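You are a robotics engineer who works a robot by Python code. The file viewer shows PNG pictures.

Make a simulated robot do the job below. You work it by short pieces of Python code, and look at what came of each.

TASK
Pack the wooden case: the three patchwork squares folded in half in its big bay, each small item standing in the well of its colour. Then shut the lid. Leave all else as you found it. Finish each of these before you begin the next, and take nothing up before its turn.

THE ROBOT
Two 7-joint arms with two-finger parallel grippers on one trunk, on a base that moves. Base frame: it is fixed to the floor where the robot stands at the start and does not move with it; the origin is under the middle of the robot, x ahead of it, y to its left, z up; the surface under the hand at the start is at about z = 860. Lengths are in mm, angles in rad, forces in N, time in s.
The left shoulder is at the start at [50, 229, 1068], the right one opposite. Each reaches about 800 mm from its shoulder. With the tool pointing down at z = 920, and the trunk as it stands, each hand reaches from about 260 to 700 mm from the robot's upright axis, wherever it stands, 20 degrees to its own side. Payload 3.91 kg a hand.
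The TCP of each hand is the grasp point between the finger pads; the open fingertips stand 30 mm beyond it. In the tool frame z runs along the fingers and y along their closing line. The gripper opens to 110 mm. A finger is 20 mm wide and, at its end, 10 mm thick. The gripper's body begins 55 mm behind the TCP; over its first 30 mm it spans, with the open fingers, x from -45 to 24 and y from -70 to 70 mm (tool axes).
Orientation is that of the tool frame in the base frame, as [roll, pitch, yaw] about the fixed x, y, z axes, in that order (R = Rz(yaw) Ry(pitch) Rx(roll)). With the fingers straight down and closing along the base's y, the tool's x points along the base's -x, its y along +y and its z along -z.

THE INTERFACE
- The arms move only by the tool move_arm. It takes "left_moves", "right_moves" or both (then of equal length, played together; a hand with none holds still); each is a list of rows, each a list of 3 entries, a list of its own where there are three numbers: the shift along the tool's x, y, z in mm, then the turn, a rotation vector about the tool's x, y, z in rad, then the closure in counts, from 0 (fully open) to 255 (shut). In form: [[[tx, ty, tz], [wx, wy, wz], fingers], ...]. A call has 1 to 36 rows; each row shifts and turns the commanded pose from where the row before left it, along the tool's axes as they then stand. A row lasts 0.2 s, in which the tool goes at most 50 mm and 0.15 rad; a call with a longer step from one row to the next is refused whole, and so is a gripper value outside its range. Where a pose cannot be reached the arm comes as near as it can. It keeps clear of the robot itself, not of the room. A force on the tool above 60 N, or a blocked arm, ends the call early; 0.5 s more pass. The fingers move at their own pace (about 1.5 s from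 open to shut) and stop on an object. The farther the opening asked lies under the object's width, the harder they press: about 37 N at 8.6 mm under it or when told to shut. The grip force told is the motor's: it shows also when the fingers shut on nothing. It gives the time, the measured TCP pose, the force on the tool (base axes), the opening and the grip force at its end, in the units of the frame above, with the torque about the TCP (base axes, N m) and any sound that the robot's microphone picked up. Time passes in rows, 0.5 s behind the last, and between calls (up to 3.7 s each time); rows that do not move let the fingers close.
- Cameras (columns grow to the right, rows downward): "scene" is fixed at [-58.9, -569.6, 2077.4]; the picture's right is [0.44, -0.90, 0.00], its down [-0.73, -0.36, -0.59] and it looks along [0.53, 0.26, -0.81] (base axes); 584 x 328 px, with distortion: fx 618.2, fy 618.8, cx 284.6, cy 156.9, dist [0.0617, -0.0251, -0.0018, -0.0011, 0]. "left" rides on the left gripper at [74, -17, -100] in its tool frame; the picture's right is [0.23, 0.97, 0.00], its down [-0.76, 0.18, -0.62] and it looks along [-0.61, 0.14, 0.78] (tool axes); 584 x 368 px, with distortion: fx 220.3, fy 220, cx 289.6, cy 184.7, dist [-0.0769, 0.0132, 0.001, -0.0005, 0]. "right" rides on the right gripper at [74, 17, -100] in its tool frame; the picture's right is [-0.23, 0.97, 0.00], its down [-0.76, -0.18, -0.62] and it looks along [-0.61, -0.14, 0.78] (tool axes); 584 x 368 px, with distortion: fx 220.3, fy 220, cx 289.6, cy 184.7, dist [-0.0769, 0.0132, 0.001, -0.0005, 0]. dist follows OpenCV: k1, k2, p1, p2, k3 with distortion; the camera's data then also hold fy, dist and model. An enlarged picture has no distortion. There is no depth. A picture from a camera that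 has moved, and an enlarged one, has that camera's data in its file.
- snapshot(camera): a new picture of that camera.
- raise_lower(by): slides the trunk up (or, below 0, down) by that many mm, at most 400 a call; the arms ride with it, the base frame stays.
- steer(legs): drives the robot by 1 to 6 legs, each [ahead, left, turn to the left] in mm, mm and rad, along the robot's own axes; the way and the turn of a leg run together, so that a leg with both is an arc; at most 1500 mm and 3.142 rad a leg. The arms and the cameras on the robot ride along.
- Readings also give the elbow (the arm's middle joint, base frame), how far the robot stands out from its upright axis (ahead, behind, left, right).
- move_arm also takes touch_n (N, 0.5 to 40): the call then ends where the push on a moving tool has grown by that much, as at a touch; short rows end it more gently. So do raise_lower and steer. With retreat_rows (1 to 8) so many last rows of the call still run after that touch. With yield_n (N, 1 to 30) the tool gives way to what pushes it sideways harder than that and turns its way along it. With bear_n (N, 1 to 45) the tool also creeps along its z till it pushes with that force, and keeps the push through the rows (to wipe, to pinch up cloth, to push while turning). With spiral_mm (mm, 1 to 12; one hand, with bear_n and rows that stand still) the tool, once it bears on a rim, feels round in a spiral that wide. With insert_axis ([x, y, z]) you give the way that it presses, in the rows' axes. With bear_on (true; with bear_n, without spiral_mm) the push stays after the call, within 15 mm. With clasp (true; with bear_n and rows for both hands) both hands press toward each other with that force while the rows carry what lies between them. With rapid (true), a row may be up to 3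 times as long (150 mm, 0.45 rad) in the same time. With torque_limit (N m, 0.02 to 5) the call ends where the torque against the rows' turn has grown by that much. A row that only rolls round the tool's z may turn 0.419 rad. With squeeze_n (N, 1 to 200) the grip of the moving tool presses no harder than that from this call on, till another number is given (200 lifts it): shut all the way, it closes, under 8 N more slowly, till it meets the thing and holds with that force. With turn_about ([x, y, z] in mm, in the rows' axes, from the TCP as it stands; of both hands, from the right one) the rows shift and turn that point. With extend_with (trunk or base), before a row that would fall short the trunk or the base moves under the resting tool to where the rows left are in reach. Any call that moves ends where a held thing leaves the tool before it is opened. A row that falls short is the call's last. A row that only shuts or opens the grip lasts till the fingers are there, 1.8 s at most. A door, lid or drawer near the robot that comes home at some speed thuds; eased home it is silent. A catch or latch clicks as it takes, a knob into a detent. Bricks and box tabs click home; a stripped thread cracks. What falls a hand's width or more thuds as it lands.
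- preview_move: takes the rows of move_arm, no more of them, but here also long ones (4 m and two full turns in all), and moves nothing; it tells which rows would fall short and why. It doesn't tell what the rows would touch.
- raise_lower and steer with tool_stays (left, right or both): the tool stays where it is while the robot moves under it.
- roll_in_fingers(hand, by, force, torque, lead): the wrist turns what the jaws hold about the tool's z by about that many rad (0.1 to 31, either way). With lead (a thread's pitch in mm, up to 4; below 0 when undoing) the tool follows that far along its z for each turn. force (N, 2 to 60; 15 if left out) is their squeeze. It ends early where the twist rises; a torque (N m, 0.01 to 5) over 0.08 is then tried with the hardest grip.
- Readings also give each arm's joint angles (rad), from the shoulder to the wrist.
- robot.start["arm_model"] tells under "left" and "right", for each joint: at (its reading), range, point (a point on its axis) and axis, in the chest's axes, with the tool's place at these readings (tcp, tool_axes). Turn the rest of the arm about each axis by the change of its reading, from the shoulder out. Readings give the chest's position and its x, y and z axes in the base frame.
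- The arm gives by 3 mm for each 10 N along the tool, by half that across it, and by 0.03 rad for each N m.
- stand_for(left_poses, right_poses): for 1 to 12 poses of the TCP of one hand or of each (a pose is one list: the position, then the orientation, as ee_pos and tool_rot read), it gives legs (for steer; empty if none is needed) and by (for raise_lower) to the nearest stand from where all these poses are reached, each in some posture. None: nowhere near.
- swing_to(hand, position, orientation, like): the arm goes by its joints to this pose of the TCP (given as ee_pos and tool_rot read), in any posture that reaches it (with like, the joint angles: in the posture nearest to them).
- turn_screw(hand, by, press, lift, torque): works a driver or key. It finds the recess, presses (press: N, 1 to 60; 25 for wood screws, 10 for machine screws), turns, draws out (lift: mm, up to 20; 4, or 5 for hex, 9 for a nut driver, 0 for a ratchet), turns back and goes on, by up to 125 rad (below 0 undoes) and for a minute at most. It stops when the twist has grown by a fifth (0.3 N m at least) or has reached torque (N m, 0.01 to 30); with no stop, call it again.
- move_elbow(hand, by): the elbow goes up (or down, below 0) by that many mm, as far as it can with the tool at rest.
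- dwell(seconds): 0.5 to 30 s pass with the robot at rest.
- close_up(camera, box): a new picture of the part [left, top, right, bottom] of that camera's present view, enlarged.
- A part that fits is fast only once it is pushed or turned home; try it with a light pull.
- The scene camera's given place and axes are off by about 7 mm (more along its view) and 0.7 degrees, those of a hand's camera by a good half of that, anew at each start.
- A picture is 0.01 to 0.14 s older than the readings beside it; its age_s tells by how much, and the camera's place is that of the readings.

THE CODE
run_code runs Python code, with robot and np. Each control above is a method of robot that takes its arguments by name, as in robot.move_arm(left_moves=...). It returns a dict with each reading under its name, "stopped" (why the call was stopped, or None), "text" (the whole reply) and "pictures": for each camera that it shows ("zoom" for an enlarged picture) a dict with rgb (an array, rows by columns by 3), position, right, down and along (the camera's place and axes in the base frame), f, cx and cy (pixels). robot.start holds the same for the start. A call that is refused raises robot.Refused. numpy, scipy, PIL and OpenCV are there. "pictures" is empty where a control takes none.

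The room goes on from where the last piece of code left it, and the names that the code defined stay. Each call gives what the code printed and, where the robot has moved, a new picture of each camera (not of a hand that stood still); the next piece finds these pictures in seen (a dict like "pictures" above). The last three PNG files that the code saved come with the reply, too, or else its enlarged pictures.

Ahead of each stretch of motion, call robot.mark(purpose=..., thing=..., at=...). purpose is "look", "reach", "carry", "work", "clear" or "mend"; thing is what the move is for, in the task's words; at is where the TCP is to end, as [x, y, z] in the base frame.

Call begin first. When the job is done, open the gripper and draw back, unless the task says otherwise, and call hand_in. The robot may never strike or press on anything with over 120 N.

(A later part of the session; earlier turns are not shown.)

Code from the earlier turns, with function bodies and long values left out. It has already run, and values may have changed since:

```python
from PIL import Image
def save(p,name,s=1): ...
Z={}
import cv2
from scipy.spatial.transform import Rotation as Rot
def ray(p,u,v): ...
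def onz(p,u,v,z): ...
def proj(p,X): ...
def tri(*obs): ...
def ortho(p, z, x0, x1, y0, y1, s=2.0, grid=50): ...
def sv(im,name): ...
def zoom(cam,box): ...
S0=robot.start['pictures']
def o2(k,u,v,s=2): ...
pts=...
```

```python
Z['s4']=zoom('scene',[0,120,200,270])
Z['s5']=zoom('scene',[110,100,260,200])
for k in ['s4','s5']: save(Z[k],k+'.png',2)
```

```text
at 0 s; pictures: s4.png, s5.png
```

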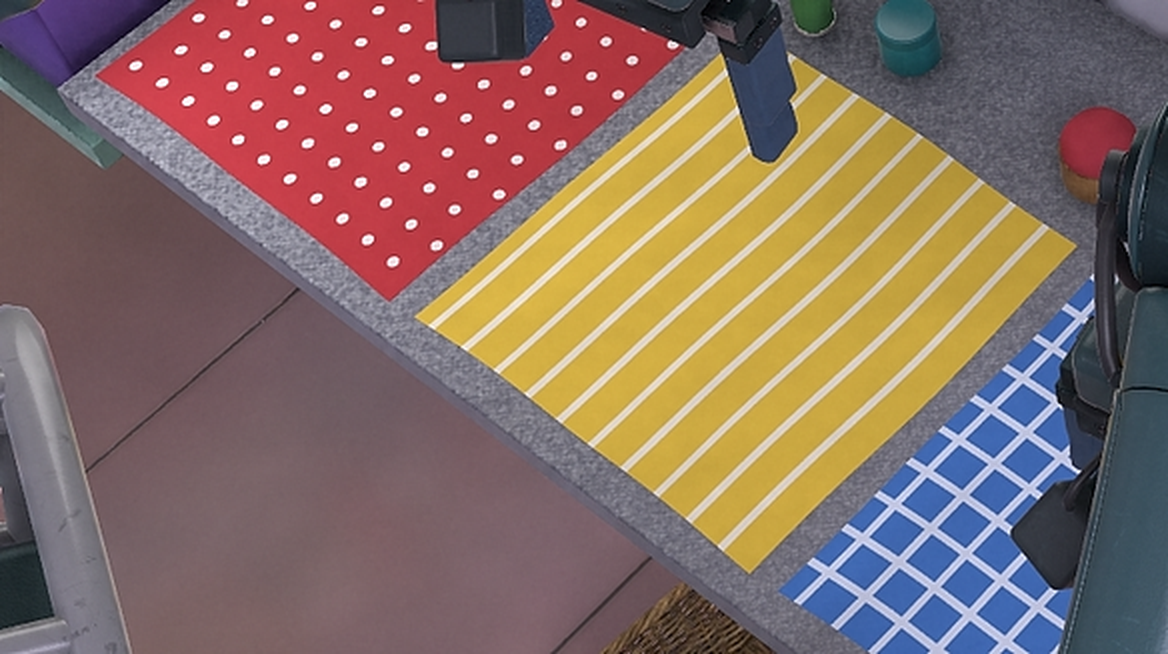

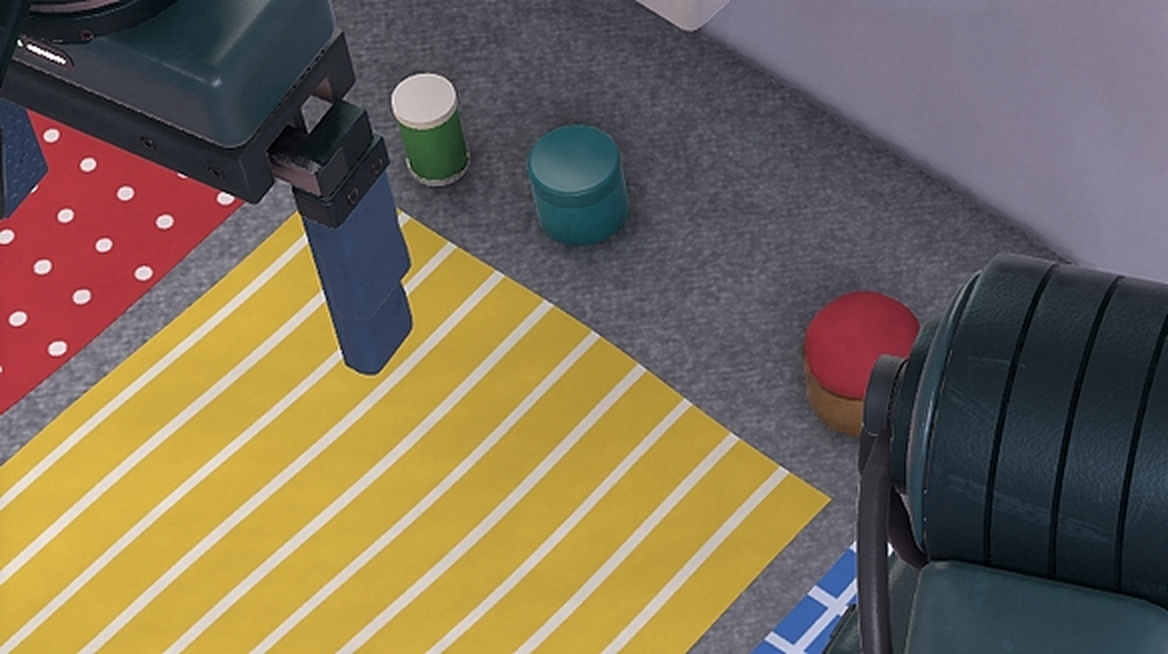

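```python
from scipy.optimize import least_squares
TH=np.radians(-10.45)
def Rz(a): return Rot.from_rotvec([0,0,a]).as_matrix()
def toT(X): return Rz(TH).T@np.array(X,float)
def frT(X): return Rz(TH)@np.array(X,float)
def corr(p,c):
    Rm=np.array([p['right'],p['down'],p['along']],float).T
    q=dict(p); q['position']=np.array(p['position'])+Rm@c[:3]
    R2=Rm@Rot.from_rotvec(c[3:]).as_matrix()
    q['right'],q['down'],q['along']=R2.T
    return q
def camof(k): return {'r':'right','l':'left','s':'scene'}[k[0]]
OBS={
'c_bl':[('rc2',984,494),('lc1',561,596),('sc1',295,97)],
'c_div':[('rc2',504,496),('lc1',118,432),('sc1',612,316)],
'c_fl':[('rc1',1080,190),('sc2',191,607)],
'c_fr':[('rc1',46,246)],
'c_divf':[('rc1',455,252)],
'c_br':[('sc1',851,445)],
'white_top':[('rc2',1093,406),('lc1',678,574),('sc1',192,102)],
'bayfloor':[('rc2',528,428),('lc1',219,415)],
'w_white':[('rc2',356,98),('sc1',464,613)],
'w_teal':[('rc2',366,257),('sc1',554,524)],
'q_bfr':[('rc2',1028,293),('lc1',663,486)],
'q_bnl':[('l2',417,172),('r3',969,131),('s4',779,591)],
'q_bnr':[('r3',115,171)],
'q_bfl':[('l3',304,227)],
'q_ynr':[('l2',465,191),('r3',1033,122),('s4',751,574)],
'q_ynl':[('l2',1007,497),('r5',973,184),('s4',415,317)],
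'q_yfr':[('l3',343,239),('s5',831,499)],
'q_yfl':[('l3',813,421),('r4',574,366)],
'q_rnr':[('l2',1042,512),('r5',1042,173),('s4',390,301)],
'q_rfr':[('l3',845,430),('r4',615,360)],
'q_rnl':[('l4',836,348),('s4',95,76)],
'green_top':[('l3',747,487),('r4',542,463),('s5',424,97)],
'orange_top':[('l3',902,544),('r4',750,456)],
}
def BA(OBS):
    names=list(OBS)
    X0=[]
    for n in names:
        ob=[o2(*o) for o in OBS[n]]
        X0.append(tri(*ob)[0] if len(ob)>1 else onz(*ob[0],862 if n[0]=='q' else 922))
    cams=['scene','left','right']
    def res(x):
        C={c:x[6*i:6*i+6]*[1,1,1,.01,.01,.01] for i,c in enumerate(cams)}
        zq,zc=x[18:20]; P=x[20:].reshape(-1,3); r=[]
        for n,X in zip(names,P):
            for o in OBS[n]:
                p,u,v=o2(*o); r+=list((proj(corr(p,C[camof(o[0])]),X)-[u,v])/0.7)
            if n[0]=='q': r.append((X[2]-zq)/0.5)
            if n[:2]=='c_': r.append((X[2]-zc)/0.5)
        for c in cams:
            s=1 if c=='scene' else 0.65
            r+=list(C[c][:3]/(5*s))+list(C[c][3:]/(0.008*s))
        r.append((zq-862)/4)
        return np.array(r)
    x0=np.r_[np.zeros(18),862,922,np.ravel(X0)]
    s=least_squares(res,x0)
    C={c:s.x[6*i:6*i+6]*[1,1,1,.01,.01,.01] for i,c in enumerate(cams)}
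    return C,dict(zip(names,s.x[20:].reshape(-1,3))),s
CAL,PT,s=BA(OBS)
print(s.cost,len(s.fun),np.abs(s.fun).max())
for c in CAL: print(c,CAL[c][:3],np.degrees(CAL[c][3:]).round(2).tolist())
for n,X in PT.items(): print(n,X,'T',toT(X))
def cz(k): return corr(Z[k],CAL[camof(k)])
def onv(k,u,v,vv,s=2):
    o,d=ray(cz(k),(u+.5)/s-.5,(v+.5)/s-.5); o=toT(o); d=toT(d); return o+d*(vv-o[1])/d[1]
vl=toT(PT['c_bl'])[1]; vr=toT(PT['c_fr'])[1]
print('lid left rim',onv('sc3',241,134,vl),'left top',onv('sc3',304,66,vl),'right rim',onv('sc3',948,529,vr),'right top',onv('sc3',1000,450,vr))
print('handle mid',onv('sc3',630,232,(vl+vr)/2))
for u,v in [(0,378),(160,470)]: print('wall',toT(onz(cz('sc3'),u/2,v/2,860)))
print('wall',toT(onz(cz('s5'),900/2,150/2,860)), 'front edge',toT(onz(cz('s4'),400/2,345/2,860)),toT(onz(cz('rc1'),600/2,100/2,860)))
```

```text
23.875800970106287 134 2.698165444314376
scene [ 2.  -6.  -1.2] [-0.53, 0.13, -0.25]
left [-1.3 -1.3  3.3] [0.18, 0.39, 0.07]
right [ 0.2 -2.6 -2.2] [0.01, -0.44, -0.05]
c_bl [ 603.2 -375.5  913.2] T [ 661.3 -259.9  913.2]
c_div [ 565.8 -537.3  913.2] T [ 653.9 -425.7  913.2]
c_fl [ 312.6 -321.5  912.7] T [ 365.7 -259.5  912.7]
c_fr [ 262.4 -590.6  913. ] T [ 365.2 -533.2  913. ]
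c_divf [ 288.9 -485.3  913. ] T [ 372.1 -424.8  913. ]
c_br [ 554.  -644.8  913. ] T [ 661.7 -533.6  913. ]
white_top [ 590.5 -332.7  892.6] T [ 641.1 -220.   892.6]
bayfloor [ 567.2 -534.9  873.2] T [ 654.8 -423.1  873.2]
w_white [ 417.2 -529.1  912.2] T [ 506.2 -444.7  912.2]
w_teal [ 468.4 -547.9  910.7] T [ 560.  -453.8  910.7]
q_bfr [ 558.1 -348.1  864.2] T [ 612.  -241.1  864.2]
q_bnl [362.5 -56.7 864.1] T [366.8  10.  864.1]
q_bnr [ 314.7 -299.7  864.2] T [ 363.9 -237.7  864.2]
q_bfl [ 605.7 -105.2  864.2] T [614.7   6.4 864.2]
q_ynr [364.1 -39.2 864.1] T [365.2  27.5 864.1]
q_ynl [411.5 204.2 864.4] T [367.7 275.5 864.4]
q_yfr [607.2 -87.2 864.3] T [612.9  24.3 864.3]
q_yfl [655.3 156.6 864.3] T [616.  272.8 864.3]
q_rnr [413.3 221.9 864.4] T [366.2 293.2 864.4]
q_rfr [656.6 174.3 864.2] T [614.1 290.5 864.2]
q_rnl [460.7 464.  864.3] T [368.9 539.8 864.3]
green_top [674.6 122.3 904.1] T [641.2 242.7 904.1]
orange_top [691.5 211.  904.9] T [641.8 332.9 904.9]
lid left rim [ 687.5 -259.9 1209.4] left top [ 730.3 -259.9 1206.3] right rim [ 719.3 -533.2 1166.3] right top [ 767.5 -533.2 1156.5]
handle mid [ 717.  -396.5 1229.2]
wall [ 750.1 -125.1  860. ]
wall [ 752.7 -214.4  860. ]
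wall [753.9 108.5 860. ] front edge [352.5 270.8 860. ] [ 345.  -389.6  860. ]
at 0 s; pictures: none, as the robot has not moved
```

```python
def orthoT(p,z,u0,u1,v0,v1,s=2.0,grid=50):
    q=dict(p)
    for k in ['position','right','down','along']: q[k]=toT(p[k])
    im=ortho(q,z,u0,u1,v0,v1,s,grid)
    return im
def C(p,cam): return corr(p,CAL[cam])
sv(orthoT(C(S0['right'],'right'),0,100,1000,-1600,1000,s=0.55,grid=200),'f_r.png')
sv(orthoT(C(S0['scene'],'scene'),0,-200,1000,-400,1600,s=0.55,grid=200),'f_s.png')
Z['r6']=zoom('right',[0,0,200,190]); save(Z['r6'],'r6.png',2)
# basket rim and sill
print('sill corner scene ray', [toT(onz(C(S0['scene'],'scene'),201,104,z)) for z in (950,1000,1050)])
print('sill', toT(tri((cz('s5'),692/2,29/2),(cz('l3'),525/2,586/2))[0]),tri((cz('s5'),692/2,29/2),(cz('l3'),525/2,586/2))[1])
print('basket', toT(tri((C(S0['scene'],'scene'),112,272),(cz('r3'),955/2,35/2))[0]),tri((C(S0['scene'],'scene'),112,272),(cz('r3'),955/2,35/2))[1])
```

```text
sill corner scene ray [array([699.7, 157. , 950. ]), array([ 671. ,  124.9, 1000. ]), array([ 642.3,   92.8, 1050. ])]
sill [695.9 150.3 958. ] [0.7 0.7]
basket [399.5 360.7 252.3] [8.7 8.7]
at 0 s; pictures: f_r.png, f_s.png, r6.png
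```

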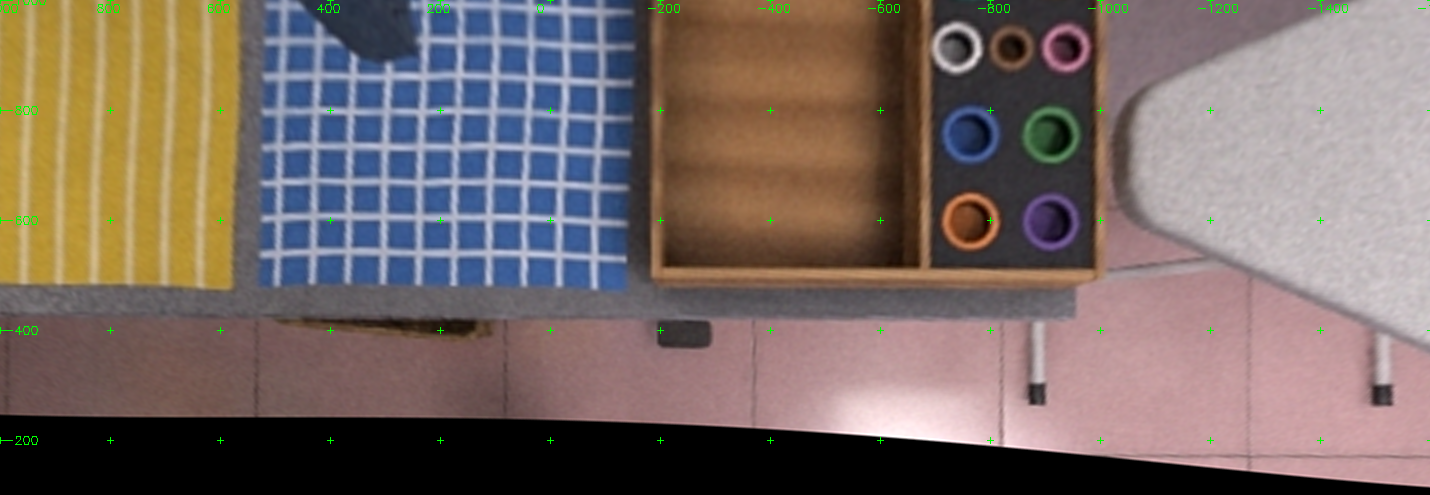

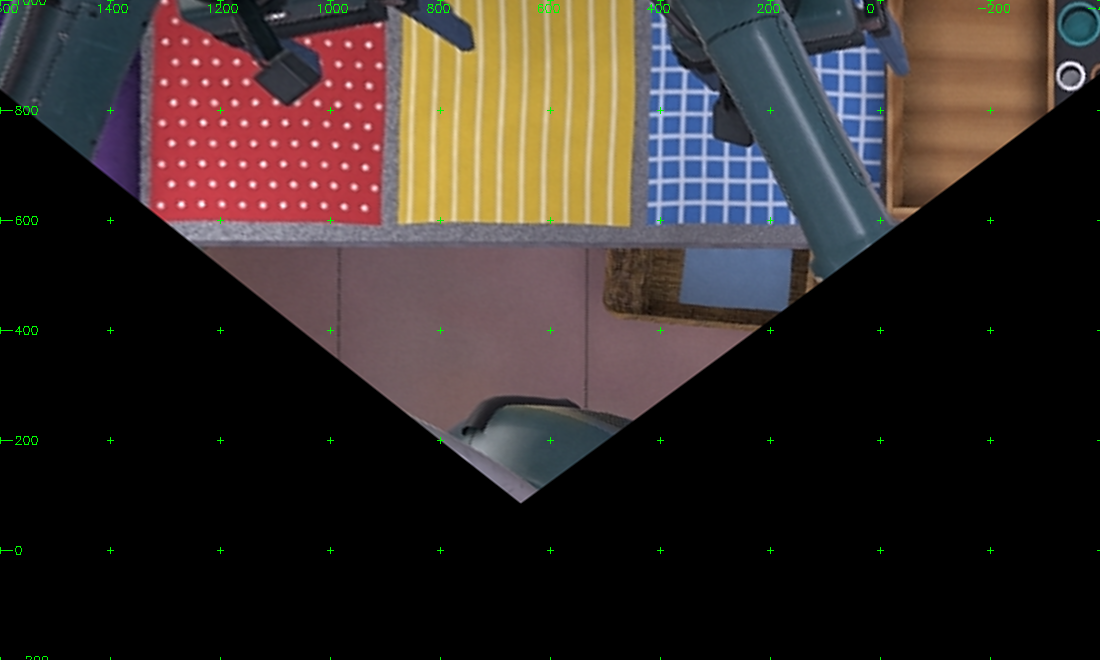

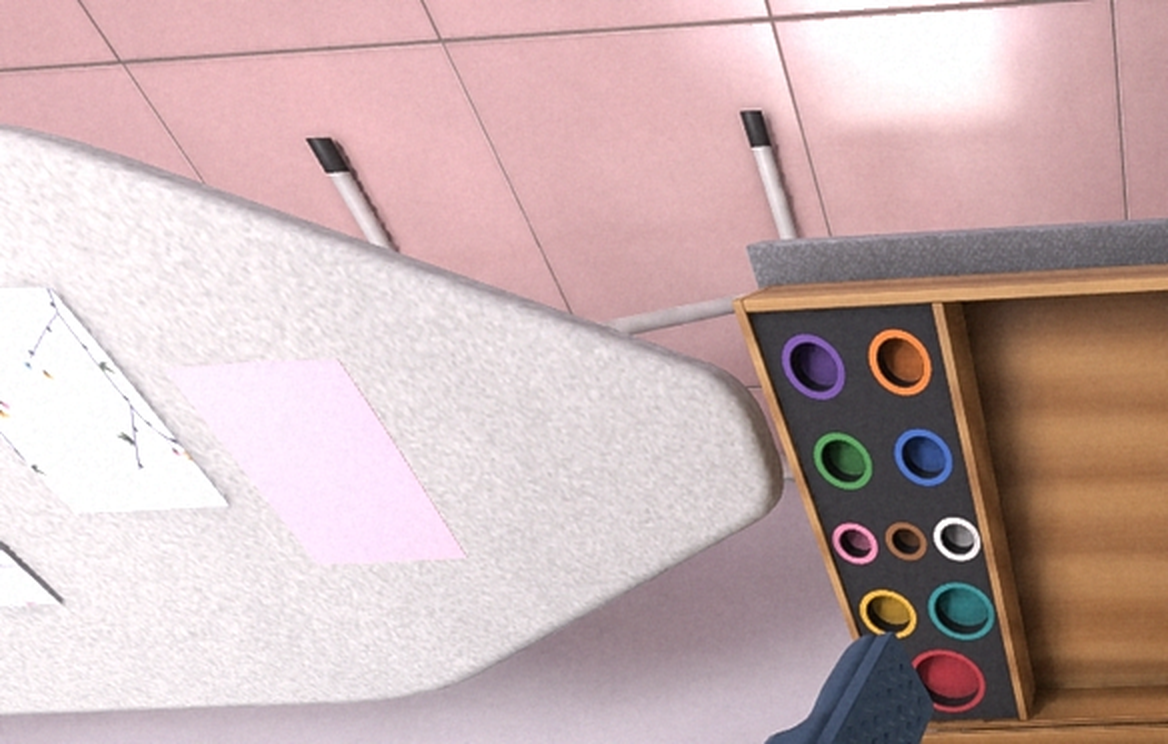

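```python
AM=robot.start['arm_model']
def fk(h,q,full=False):
    m=AM[h]; Rm=np.eye(3); t=np.zeros(3); pts=[];axs=[]
    for i in range(7):
        a=np.array(m['axis'][i]);a=a/np.linalg.norm(a);p=np.array(m['point'][i])
        pts.append(Rm@p+t);axs.append(Rm@a)
        Ri=Rot.from_rotvec(a*(q[i]-m['at'][i])).as_matrix()
        t=Rm@(p-Ri@p)+t; Rm=Rm@Ri
    P=Rm@np.array(m['tcp'])+t; T=Rm@np.array(m['tool_axes']).T
    return (P,T,np.array(pts),np.array(axs)) if full else (P,T)
def ik(h,P,T,q0,w=0.0,qref=None):
    rg=np.array(AM[h]['range']); qref=q0 if qref is None else qref
    def f(q):
        p,t=fk(h,q)
        return np.r_[(p-P),200*Rot.from_matrix(t@T.T).as_rotvec(),0.3*(q-qref)]
    s=least_squares(f,np.clip(q0,rg[:,0]+1e-3,rg[:,1]-1e-3),bounds=(rg[:,0],rg[:,1]),max_nfev=80)
    return s.x,np.linalg.norm(s.fun[:6])
LAST=robot.start
def upd(r):
    global LAST
    LAST=r; return r
def pose(h,r=None):
    r=r or LAST
    return np.array(r[h+'_ee_pos'],float),Rot.from_euler('xyz',r[h+'_tool_rot']).as_matrix()
DOWN=np.diag([-1.,1,-1])
def ori(yaw=0,lean=0,side=0):
    # table frame; lean>0: fingers point away from the robot; side>0: fingers point to the left (degrees)
    return Rz(TH+np.radians(yaw))@Rot.from_rotvec([np.radians(side),0,0]).as_matrix()@Rot.from_rotvec([0,-np.radians(lean),0]).as_matrix()@DOWN
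def p6(P,T): return list(P)+list(Rot.from_matrix(T).as_euler('xyz'))
def torows(P0,T0,seq):
    rows=[]
    for P,T,g in seq:
        rows.append([list(map(float,T0.T@(P-P0))),list(map(float,Rot.from_matrix(T0.T@T).as_rotvec())),int(round(g))]); P0,T0=P,T
    return rows
def cnt(mm): return 255*(1-mm/110)
print(ori(0,20)[:,2].round(2).tolist(), ori(0,0,20)[:,2].round(2).tolist())
for far,near in [('left','right'),('right','left')]:
    for v in (150,):
        kw={far+'_poses':[p6(frT([590,v,z]),ori()) for z in (892,1080)],near+'_poses':[p6(frT([390,v,z]),ori()) for z in (892,1080)]}
        print(far,robot.stand_for(**kw)['text'])
for far,near in [('left','right'),('right','left')]:
    kw={far+'_moves':torows(*pose(far),[(frT([590,0,1100]),ori(),128),(frT([590,0,892]),ori(),128)]),near+'_moves':torows(*pose(near),[(frT([390,0,1100]),ori(),128),(frT([390,0,892]),ori(),128)])}
    r=robot.preview_move(**kw); print(far,r)
```

```text
[0.34, -0.06, -0.94] [0.06, 0.34, -0.94]
left legs: [[75.0, 0.0, 0.0], [0.0, 0.0, -0.262]]
by: 100.0
right legs: [[75.0, 0.0, 0.0], [0.0, 0.0, 0.524]]
by: 0.0
left {'stopped': None, 'text': "left hand would fall short: row 1, 2 (row 1: the arm would meet the robot's body; short by 112.0 mm and 0.105 rad; no clear posture reaches the last pose from here; it does with the base 100.0 mm ahead and 0.0 to the left; it does with the tool turned by [-0.087, -0.506, 0.0] rad about the base axes; with extend_with the robot looks for a place from which the rows are in reach)\nright hand would fall short: row 1, 2 (row 1: the arm would meet the other arm; short by 54.0 mm and 0.017 rad; another posture of the arm reaches the last pose; with extend_with the robot looks for a place from which the rows are in reach)", 'left hand would fall short': "row 1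, 2 (row 1: the arm would meet the robot's body; short by 112.0 mm and 0.105 rad; no clear posture reaches the last pose from here; it does with the base 100.0 mm ahead and 0.0 to the left; it does with the tool turned by [-0.087, -0.506, 0.0] rad about the base axes; with extend_with the robot looks for a place from which the rows are in reach)", 'right hand would fall short': 'row 1, 2 (row 1: the arm would meet the other arm; short by 54.0 mm and 0.017 rad; another posture of the arm reaches the last pose; with extend_with the robot looks for a place from which the rows are in reach)', 'pictures': {}}
right {'stopped': None, 'text': 'right hand would fall short: row 1, 2 (row 1: joint 2, 6 at its end (1 is at the shoulder); short by 159.0 mm and 0.07 rad; another posture of the arm reaches the last pose; with extend_with the robot looks for a place from which the rows are in reach)', 'right hand would fall short': 'row 1, 2 (row 1: joint 2, 6 at its end (1 is at the shoulder); short by 159.0 mm and 0.07 rad; another posture of the arm reaches the last pose; with extend_with the robot looks for a place from which the rows are in reach)', 'pictures': {}}
at 0 s; pictures: scene
```

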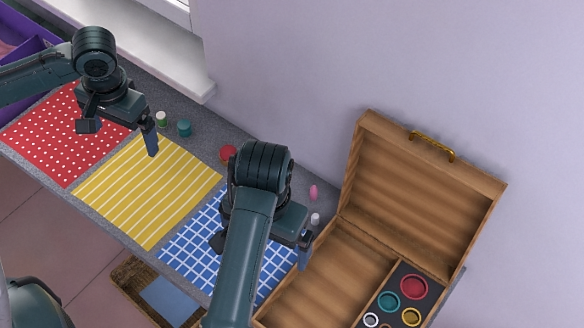

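```python
rng=np.random.default_rng(0)
def relori(yaw=0,lean=0,side=0): return Rz(-TH)@ori(yaw,lean,side)
def margin(h,q):
    rg=np.array(AM[h]['range']); return np.minimum(q-rg[:,0],rg[:,1]-q)
def families(h,P,T,n=40):
    rg=np.array(AM[h]['range']); out=[]
    mid=rg.mean(1); half=(rg[:,1]-rg[:,0])/2
    for i in range(n):
        q0=rng.uniform(rg[:,0],rg[:,1])
        def f(q):
            p,t=fk(h,q); return np.r_[(p-P),200*Rot.from_matrix(t@T.T).as_rotvec(),1.0*((q-mid)/half)**3]
        s=least_squares(f,q0,bounds=(rg[:,0],rg[:,1]),max_nfev=100)
        if np.linalg.norm(s.fun[:6])<1 and not any(np.abs(s.x-o).max()<0.3 for o in out): out.append(s.x)
    return out
for h in ['left','right']:
    pts=np.array(AM[h]['point']); print(h,np.linalg.norm(pts[3]-pts[1]),np.linalg.norm(pts[5]-pts[3]))
    print('zero',fk(h,np.zeros(7),True)[2][[1,3,5]],fk(h,np.zeros(7))[1].round(2).tolist())
for h,P in [('right',[560,-90,-200]),('left',[360,-90,-200]),('left',[560,90,-200]),('right',[360,90,-200])]:
    print(h,P)
    for q in families(h,np.array(P,float),relori(),25):
        print('  ',q.round(2).tolist(),'m',margin(h,q).min().round(2),'elbow',fk(h,q,True)[2][3])
```

```text
left 310.6621476781489 300.59191605896524
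zero [[  50.   229.     0. ]
 [  70.1  229.1 -310. ]
 [  50.   229.1 -609.9]] [[-1.0, -0.0, -0.0], [-0.0, 1.0, -0.0], [0.0, -0.0, -1.0]]
right 310.63282183310895 300.6979381372609
zero [[  50.  -229.     0. ]
 [  70.1 -228.9 -310. ]
 [  50.  -229.  -610. ]] [[-1.0, -0.0, 0.0], [-0.0, 1.0, 0.0], [-0.0, 0.0, -1.0]]
right [560, -90, -200]
   [1.65, 0.31, -1.74, 1.18, -1.45, 1.46, -2.28] m 0.55 elbow [ 350.8 -303.9   20. ]
   [1.61, 0.31, -1.67, 1.18, 1.64, -1.5, 0.87] m 0.5 elbow [ 350.9 -305.5    9. ]
left [360, -90, -200]
   [1.68, -0.0, -1.71, 1.64, 1.67, -1.43, 1.63] m 0.4 elbow [358.4 207.8  31.3]
   [1.73, -0.01, -1.75, 1.64, -1.43, 1.38, -1.52] m 0.39 elbow [356.6 205.6  44.3]
left [560, 90, -200]
   [1.65, 0.31, -1.74, 1.18, -1.45, 1.46, -2.28] m 0.55 elbow [350.9 303.8  20. ]
   [1.61, 0.31, -1.67, 1.18, 1.64, -1.5, 0.87] m 0.5 elbow [351.  305.3   9.1]
right [360, 90, -200]
   [1.73, -0.01, -1.75, 1.64, -1.43, 1.38, -1.52] m 0.39 elbow [ 356.6 -205.7   44.4]
   [1.68, -0.0, -1.71, 1.64, 1.67, -1.43, 1.63] m 0.4 elbow [ 358.3 -208.    31.2]
at 0 s; pictures: none, as the robot has not moved
```

```python
def chest(r=None):
    r=r or LAST
    return np.array(r['chest position'],float),np.array(r['chest axes'],float).T
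qR=np.array(LAST['right_joint angles'])
for P in ([520,-230,20],[540,-200,-20],[500,-280,0]):
    q,e=ik('right',np.array(P,float),relori(),np.array([1.65,.5,-1.74,1.18,-1.45,1.46,-2.28]))
    print(P,q.round(2).tolist(),e.round(2),'elbow',fk('right',q,True)[2][3])
    for s_ in np.linspace(0,1,7):
        p,t,pts,_=fk('right',qR+(q-qR)*s_,True); print('    ',p,t[:,2].round(2).tolist(),pts[3])
```

```text
[520, -230, 20] [2.01, 0.63, -1.61, 1.27, -1.29, 1.89, -2.46] 0.0 elbow [ 288.2 -394.2  111.6]
     [ 317.4 -365.6  203. ] [0.0, 0.0, -1.0] [  55.6 -411.6  251.3]
     [ 277.  -490.7  154.3] [0.15, 0.25, -0.96] [   3.  -483.1  172.4]
     [ 287.7 -541.5   57.1] [0.19, 0.47, -0.86] [   9.5 -527.1   77.4]
     [ 353.2 -511.2  -24.5] [0.1, 0.61, -0.78] [  72.1 -538.8    5.9]
     [ 434.1 -422.8  -52.4] [-0.04, 0.6, -0.8] [ 164.2 -517.6  -12.6]
     [ 492.3 -316.5  -31.1] [-0.12, 0.38, -0.92] [ 247.4 -467.2   28.5]
     [ 520. -230.   20.] [-0.0, 0.0, -1.0] [ 288.2 -394.2  111.6]
[540, -200, -20] [1.94, 0.55, -1.63, 1.24, -1.31, 1.8, -2.43] 0.0 elbow [ 306.3 -374.8   97.6]
     [ 317.4 -365.6  203. ] [0.0, 0.0, -1.0] [  55.6 -411.6  251.3]
     [ 282.7 -493.8  148.5] [0.15, 0.26, -0.96] [   6.3 -485.2  170.1]
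     [ 299.  -543.6   43.7] [0.19, 0.48, -0.86] [  16.  -529.1   72.6]
     [ 369.  -506.5  -45.3] [0.1, 0.62, -0.78] [  81.8 -538.    -1.2]
     [ 452.1 -407.9  -79.7] [-0.05, 0.6, -0.79] [ 176.9 -511.7  -22. ]
     [ 510.5 -292.3  -64.8] [-0.13, 0.39, -0.91] [ 262.8 -454.6   16.9]
     [ 540. -200.  -20.] [-0.0, 0.0, -1.0] [ 306.3 -374.8   97.6]
[500, -280, 0] [2.0, 0.79, -1.61, 1.41, -1.31, 1.88, -2.49] 0.0 elbow [ 261.2 -436.    95. ]
     [ 317.4 -365.6  203. ] [0.0, 0.0, -1.0] [  55.6 -411.6  251.3]
     [ 274.9 -485.5  156.5] [0.13, 0.21, -0.97] [   0.9 -478.   179.1]
     [ 277.6 -538.3   64.5] [0.17, 0.41, -0.9] [  -0.8 -521.9   90.2]
     [ 331.9 -518.5  -17.4] [0.1, 0.54, -0.83] [  49.9 -539.    19.3]
     [ 406.1 -445.6  -53.1] [-0.02, 0.54, -0.84] [ 131.8 -528.6   -6.5]
     [ 465.8 -354.7  -42.1] [-0.09, 0.35, -0.93] [ 212.6 -492.7   22.5]
     [ 500. -280.   -0.] [-0.0, 0.0, -1.0] [ 261.2 -436.    95. ]
at 0 s; pictures: none, as the robot has not moved
```

```python
def brief(r):
    upd(r)
    print('t',r.get('t'),'stopped',r['stopped'],'base',toT(list(r['robot x, y, heading'][:2])+[0])[:2],round(np.degrees(r['robot x, y, heading'][2]-TH),2),'chest z',r['chest position'][2])
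    for h in ('left','right'):
        if h+'_ee_pos' in r:
            P,T=pose(h,r)
            print(' ',h,'T',toT(P),'rot',np.degrees(Rot.from_matrix(Rz(-TH)@T@DOWN.T).as_rotvec()),'F',toT(r[h+'_force']),'open',r[h+'_opening'],'grip',r[h+'_finger_force'],'q',np.round(r[h+'_joint angles'],2).tolist())
    std=set(robot.start.keys())
    for k in r:
        if k not in std: print('  *',k,r[k])
    return r
def leg_to(u,v,dh=0):
    x,y,h=LAST['robot x, y, heading']; tgt=frT([u,v,0]); d=tgt-np.array([x,y,0]); th=TH+np.radians(dh)-h
    a=Rz(-(h+th/2))@d/np.sinc(th/2/np.pi)
    return [float(a[0]),float(a[1]),float(th)]
def drive(u,v,dh=0,**kw): return brief(robot.steer(legs=[leg_to(u,v,dh)],**kw))
robot.mark(purpose='reach',thing='yellow patchwork square',at=list(frT([585,150,892])))
r=drive(25,190)
print(r['stands out'])
if r['stopped'] is None:
    r=brief(robot.swing_to(hand='right',position=list(frT([535,-40,1090])),orientation=list(Rot.from_matrix(ori()).as_euler('xyz')),like=[2.01,0.63,-1.61,1.27,-1.29,1.89,-2.46]))
    print(r['text'])
```

```text
t 2.3 stopped None base [ 22.6 190.5] -0.32 chest z 1067.9
  left T [ 438.2  164.9 1229.2] rot [-0.1 -0.2  0. ] F [-0.2 -0.2 -0.3] open 110.0 grip 0.0 q [2.55, -0.07, -2.03, 0.9, 2.62, -1.85, 0.89]
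  right T [ 338.7 -177.5 1270.4] rot [ 0.3 -0.1 -0.1] F [-0.1 -0.  -0.4] open 110.0 grip 0.0 q [0.05, 2.49, 0.4, 1.39, -0.63, 2.0, -2.92]
[460.0, 300.0, 300.0, 480.0]
t 7.4 stopped None base [ 22.7 190.8] -0.32 chest z 1068.6
  left T [ 438.4  165.9 1229.2] rot [-0.1 -0.2  0.1] F [-0.4  0.4  0.1] open 110.0 grip 0.1 q [2.55, -0.06, -2.03, 0.91, 2.62, -1.85, 0.89]
  right T [ 535.1  -39.4 1089.8] rot [ 0.1 -0.2  0.2] F [ 0.  -0.2 -0.3] open 110.0 grip 0.0 q [2.07, 0.64, -1.69, 1.31, -1.23, 1.84, -2.45]
t: 7.4
left_ee_pos: [461.2, 83.6, 1229.2]
left_tool_rot: [-3.14, 0.003, 2.961]
left_force: [-0.3, 0.5, 0.1]
left_torque: [-0.07, -0.03, 0.0]
left_opening: 110.0
left_finger_force: 0.1
left_joint angles: [2.548, -0.065, -2.026, 0.908, 2.618, -1.848, 0.89]
left_elbow: [316.0, 328.1, 1319.0]
right_ee_pos: [519.1, -135.8, 1089.8]
right_tool_rot: [3.14, 0.004, 2.963]
right_force: [0.0, -0.2, -0.3]
right_torque: [0.02, 0.01, 0.0]
right_opening: 110.0
right_finger_force: 0.0
right_joint angles: [2.068, 0.637, -1.686, 1.306, -1.23, 1.845, -2.454]
right_elbow: [258.8, -259.9, 1191.2]
trunk travel left (down, up): [-288.0, 215.0]
robot x, y, heading: [56.9, 183.5, -0.188]
stands out: [560.0, 300.0, 300.0, 460.0]
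chest position: [55.5, 182.0, 1068.6]
chest axes: [[0.9832, -0.1823, 0.0], [0.1823, 0.9832, -0.0001], [0.0, 0.0001, 1.0]]
at 7 s; pictures: scene, right, left
```

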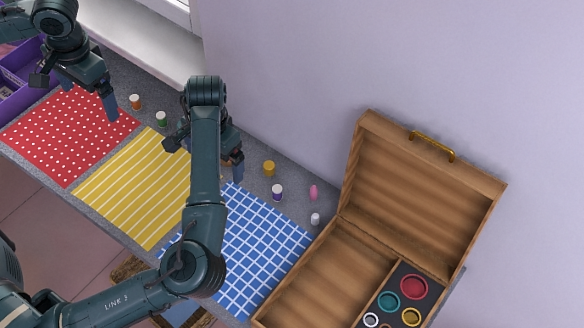

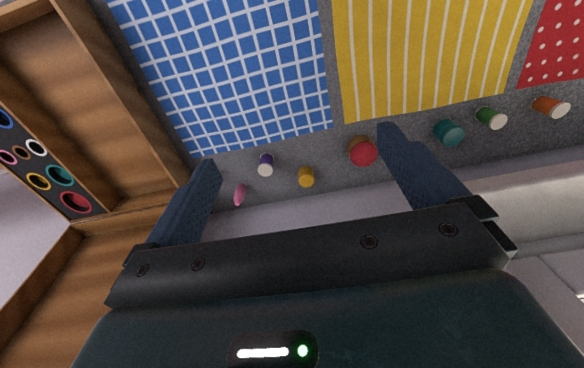

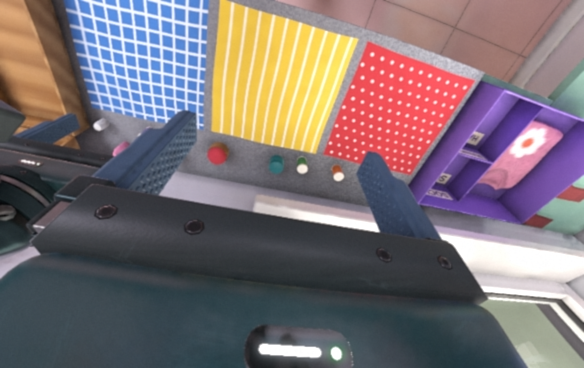

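```python
Z['r10']=zoom('right',[215,110,395,225]); Z['r11']=zoom('right',[415,70,584,170]); Z['r12']=zoom('right',[0,90,150,240])
Z['l10']=zoom('left',[190,120,370,200]); Z['l11']=zoom('left',[70,90,170,170])
Z['s10']=zoom('scene',[245,150,345,235]); Z['s11']=zoom('scene',[110,80,190,135])
SE1=dict(seen)
a=orthoT(C(seen['right'],'right'),863,330,780,-300,600,s=1.3); b=orthoT(C(seen['left'],'left'),863,330,780,-300,600,s=1.3)
sv(np.vstack([a,b]),'o.png')
save(Z['r10'],'r10.png',2); save(Z['s10'],'s10.png',2)
```

```text
at 7 s; pictures: o.png, r10.png, s10.png
```

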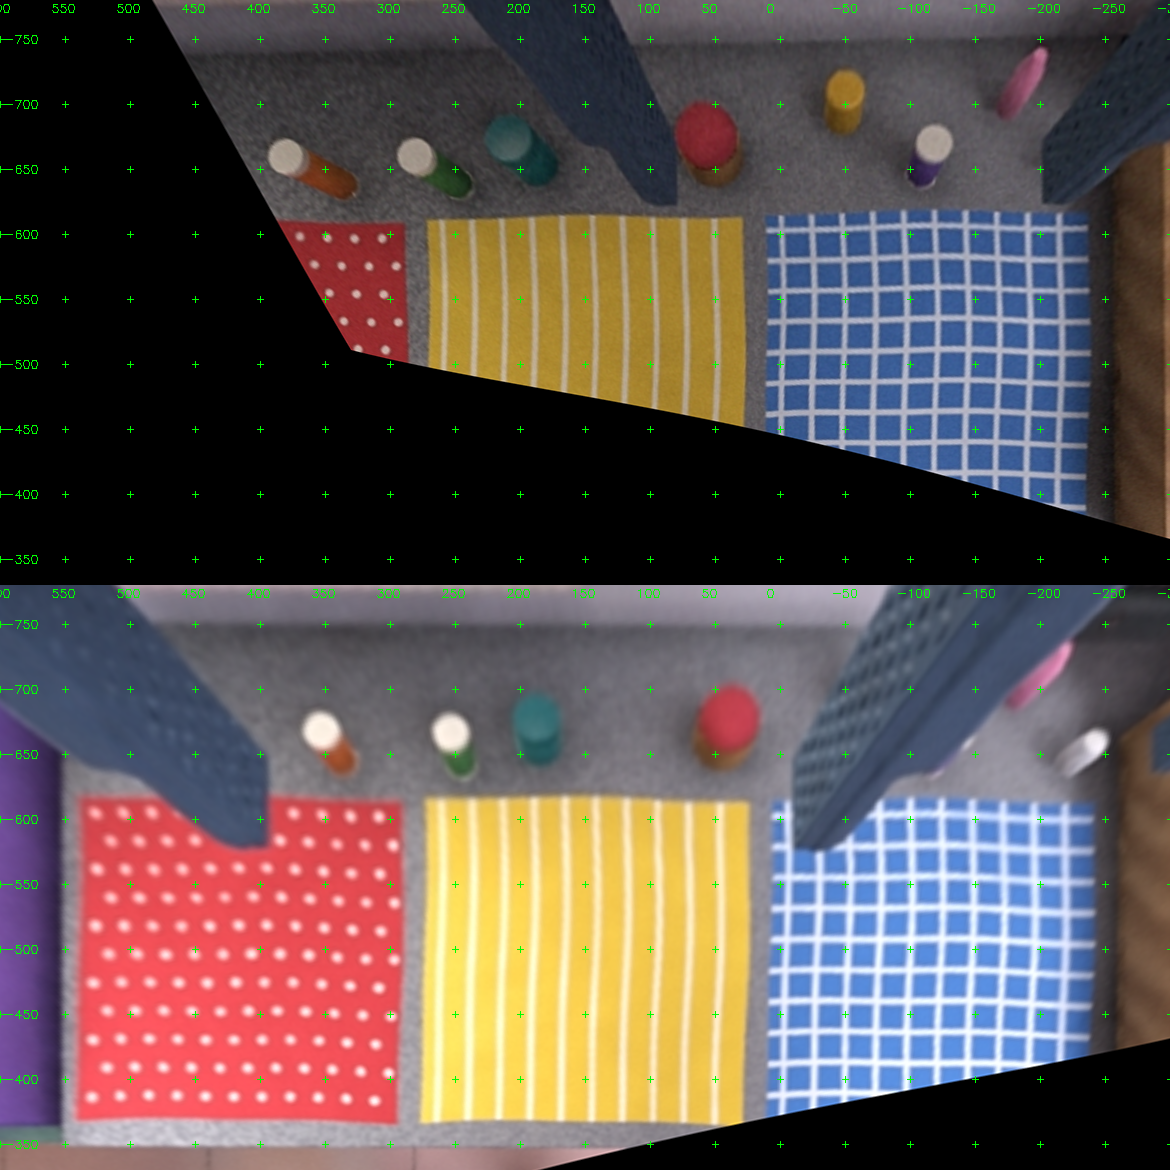

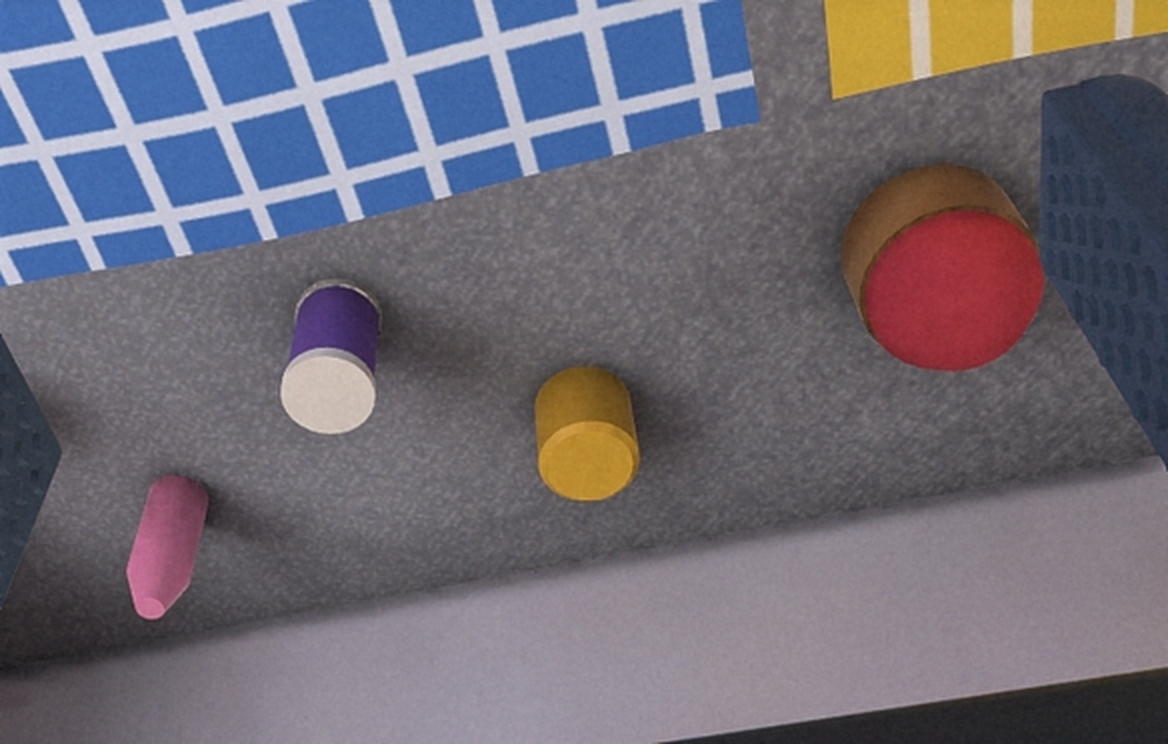

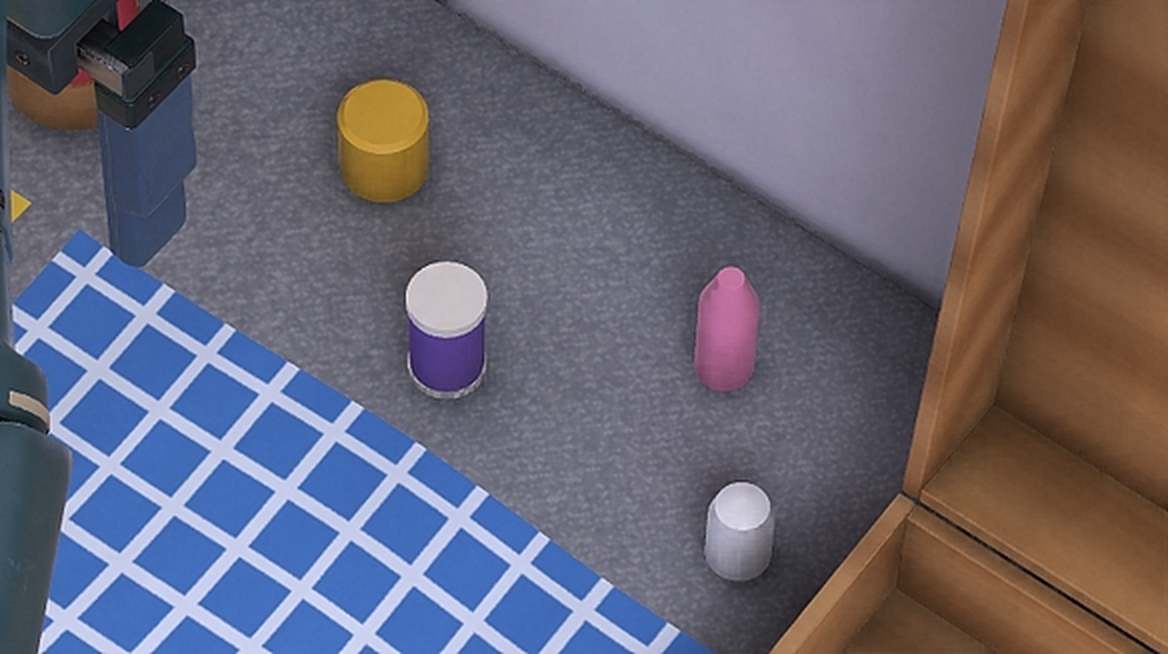

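```python
from scipy.interpolate import PchipInterpolator
GRIP={'left':0,'right':0}
def plan(left=None,right=None,step=40,rstep=0.12,n=None,ease=2,start=None):
    W={h:w for h,w in (('left',left),('right',right)) if w}
    m=len(next(iter(W.values()))); D={}; seg=np.zeros(m)
    for h,w in W.items():
        assert len(w)==m
        P0,T0=pose(h) if start is None else start[h]
        Ps=[P0]+[frT(x[0]) for x in w]; Ts=[T0]+[x[1] for x in w]; G=[GRIP[h]]+[x[2] for x in w]
        rv=[Rot.from_matrix(T@T0.T).as_rotvec() for T in Ts]
        D[h]=(P0,T0,np.c_[Ps,rv,G])
        for i in range(m):
            seg[i]=max(seg[i],np.linalg.norm(Ps[i+1]-Ps[i])/step,Rot.from_matrix(Ts[i+1]@Ts[i].T).magnitude()/rstep,0.3)
    s=np.r_[0,np.cumsum(seg)]
    N=n or int(np.ceil(s[-1]+ease))
    while True:
        w=np.minimum(1,np.minimum(np.arange(N)+1,N-np.arange(N))/(ease+1.)); t=np.cumsum(w)/w.sum()*s[-1]
        out={};ok=True
        for h,(P0,T0,A) in D.items():
            Y=PchipInterpolator(s,A)(t)
            rows=torows(P0,T0,[(y[:3],Rot.from_rotvec(y[3:6]).as_matrix()@T0,np.clip(y[6],0,255)) for y in Y])
            if max(np.linalg.norm(x[0]) for x in rows)>49 or max(np.linalg.norm(x[1]) for x in rows)>0.147: ok=False
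            out[h+'_moves']=rows
        if ok: return out
        N+=1
def run(kw,check=True,**opt):
    if check:
        t=robot.preview_move(**kw)['text']
        if 'short' in t: print('PREVIEW:',t); return None
    r=robot.move_arm(**kw,**opt)
    for h in ('left','right'):
        if h+'_moves' in kw: GRIP[h]=kw[h+'_moves'][-1][2]
    print('rows',len(next(iter(kw.values()))))
    return brief(r)
g=cnt(50)
kw=plan(left=[([395,155,1060],ori(),g*.6),([390,151,915],ori(),g)],right=[([583,125,1010],ori(),g*.6),([587,148.5,915],ori(),g)])
print(robot.preview_move(**kw)['text'])
r=run(kw)
```

```text
every row is in reach
rows 11
t 10.0 stopped None base [ 22.7 190.8] -0.32 chest z 1067.8
  left T [389.5 150.4 914.6] rot [0.2 0.  0.2] F [-0.2 -0.1 -0.3] open 51.7 grip 0.0 q [2.23, 0.01, -2.12, 1.77, 2.22, -1.03, 1.38]
  right T [586.9 147.7 914.3] rot [-0.2  0.1  0. ] F [0. 0. 0.] open 51.7 grip 0.1 q [1.74, 0.15, -1.76, 1.03, -1.34, 1.52, -2.28]
  * left joints allow a turn about the tool's z of [4.538, -2.094]
  * right joints allow a turn about the tool's z of [5.411, -0.698]
at 10 s; pictures: scene, right, left
```

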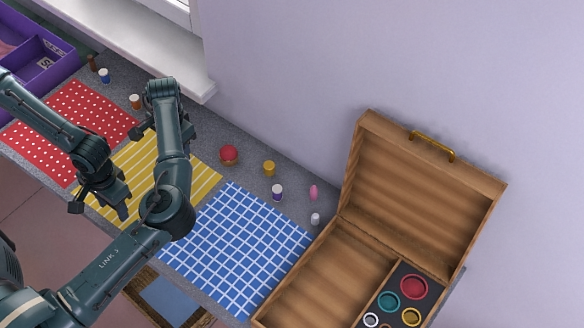

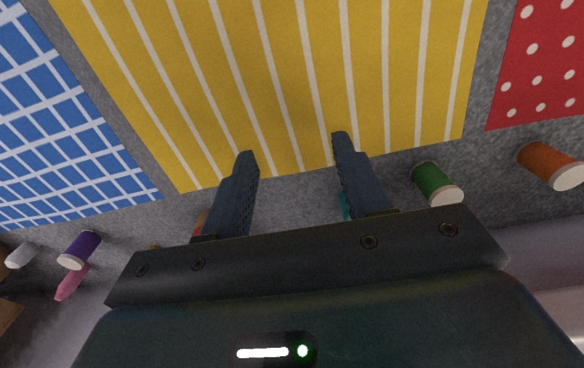

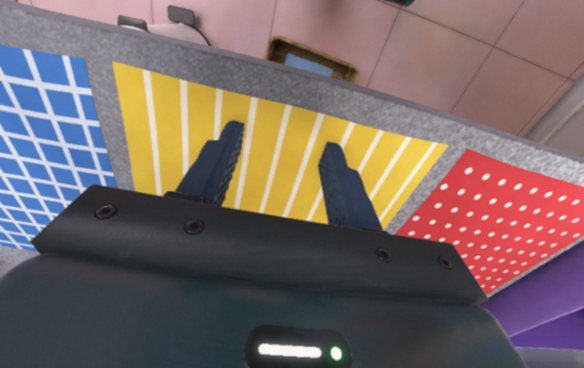

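```python
def mark_tool(im,p,h,op,r=None,s=1):
    P,T=pose(h,r)
    for sy in (-1,1):
        for x,z in [(-10,30),(10,30),(10,0),(-10,0)]:
            uv=proj(p,P+T@np.array([x,sy*op/2,z])); cv2.drawMarker(im,tuple(np.round((uv+.5)*s-.5).astype(int).tolist()),(255,0,0),0,9,1)
    return im
def up(p,s=2): return np.ascontiguousarray(np.array(Image.fromarray(p['rgb']).resize((p['rgb'].shape[1]*s,p['rgb'].shape[0]*s),Image.LANCZOS)))
Z['s12']=zoom('scene',[70,40,180,130]); Z['r13']=zoom('right',[200,100,400,230]); Z['l13']=zoom('left',[170,90,390,230])
Z['r14']=zoom('right',[390,110,584,230]); Z['r15']=zoom('right',[0,180,200,310])
SE2=dict(seen); L2=LAST
a=orthoT(C(seen['right'],'right'),863,500,680,-20,320,s=3,grid=25); b=orthoT(C(seen['left'],'left'),863,330,480,-20,320,s=3,grid=25)
sv(np.vstack([a,b]),'o.png')
sv(np.hstack([mark_tool(up(Z['r13'],1),cz('r13'),'right',51.7),mark_tool(up(Z['l13'],1),cz('l13'),'left',51.7)]),'f.png')
save(Z['s12'],'s12.png',2)
```

```text
at 10 s; pictures: o.png, f.png, s12.png
```

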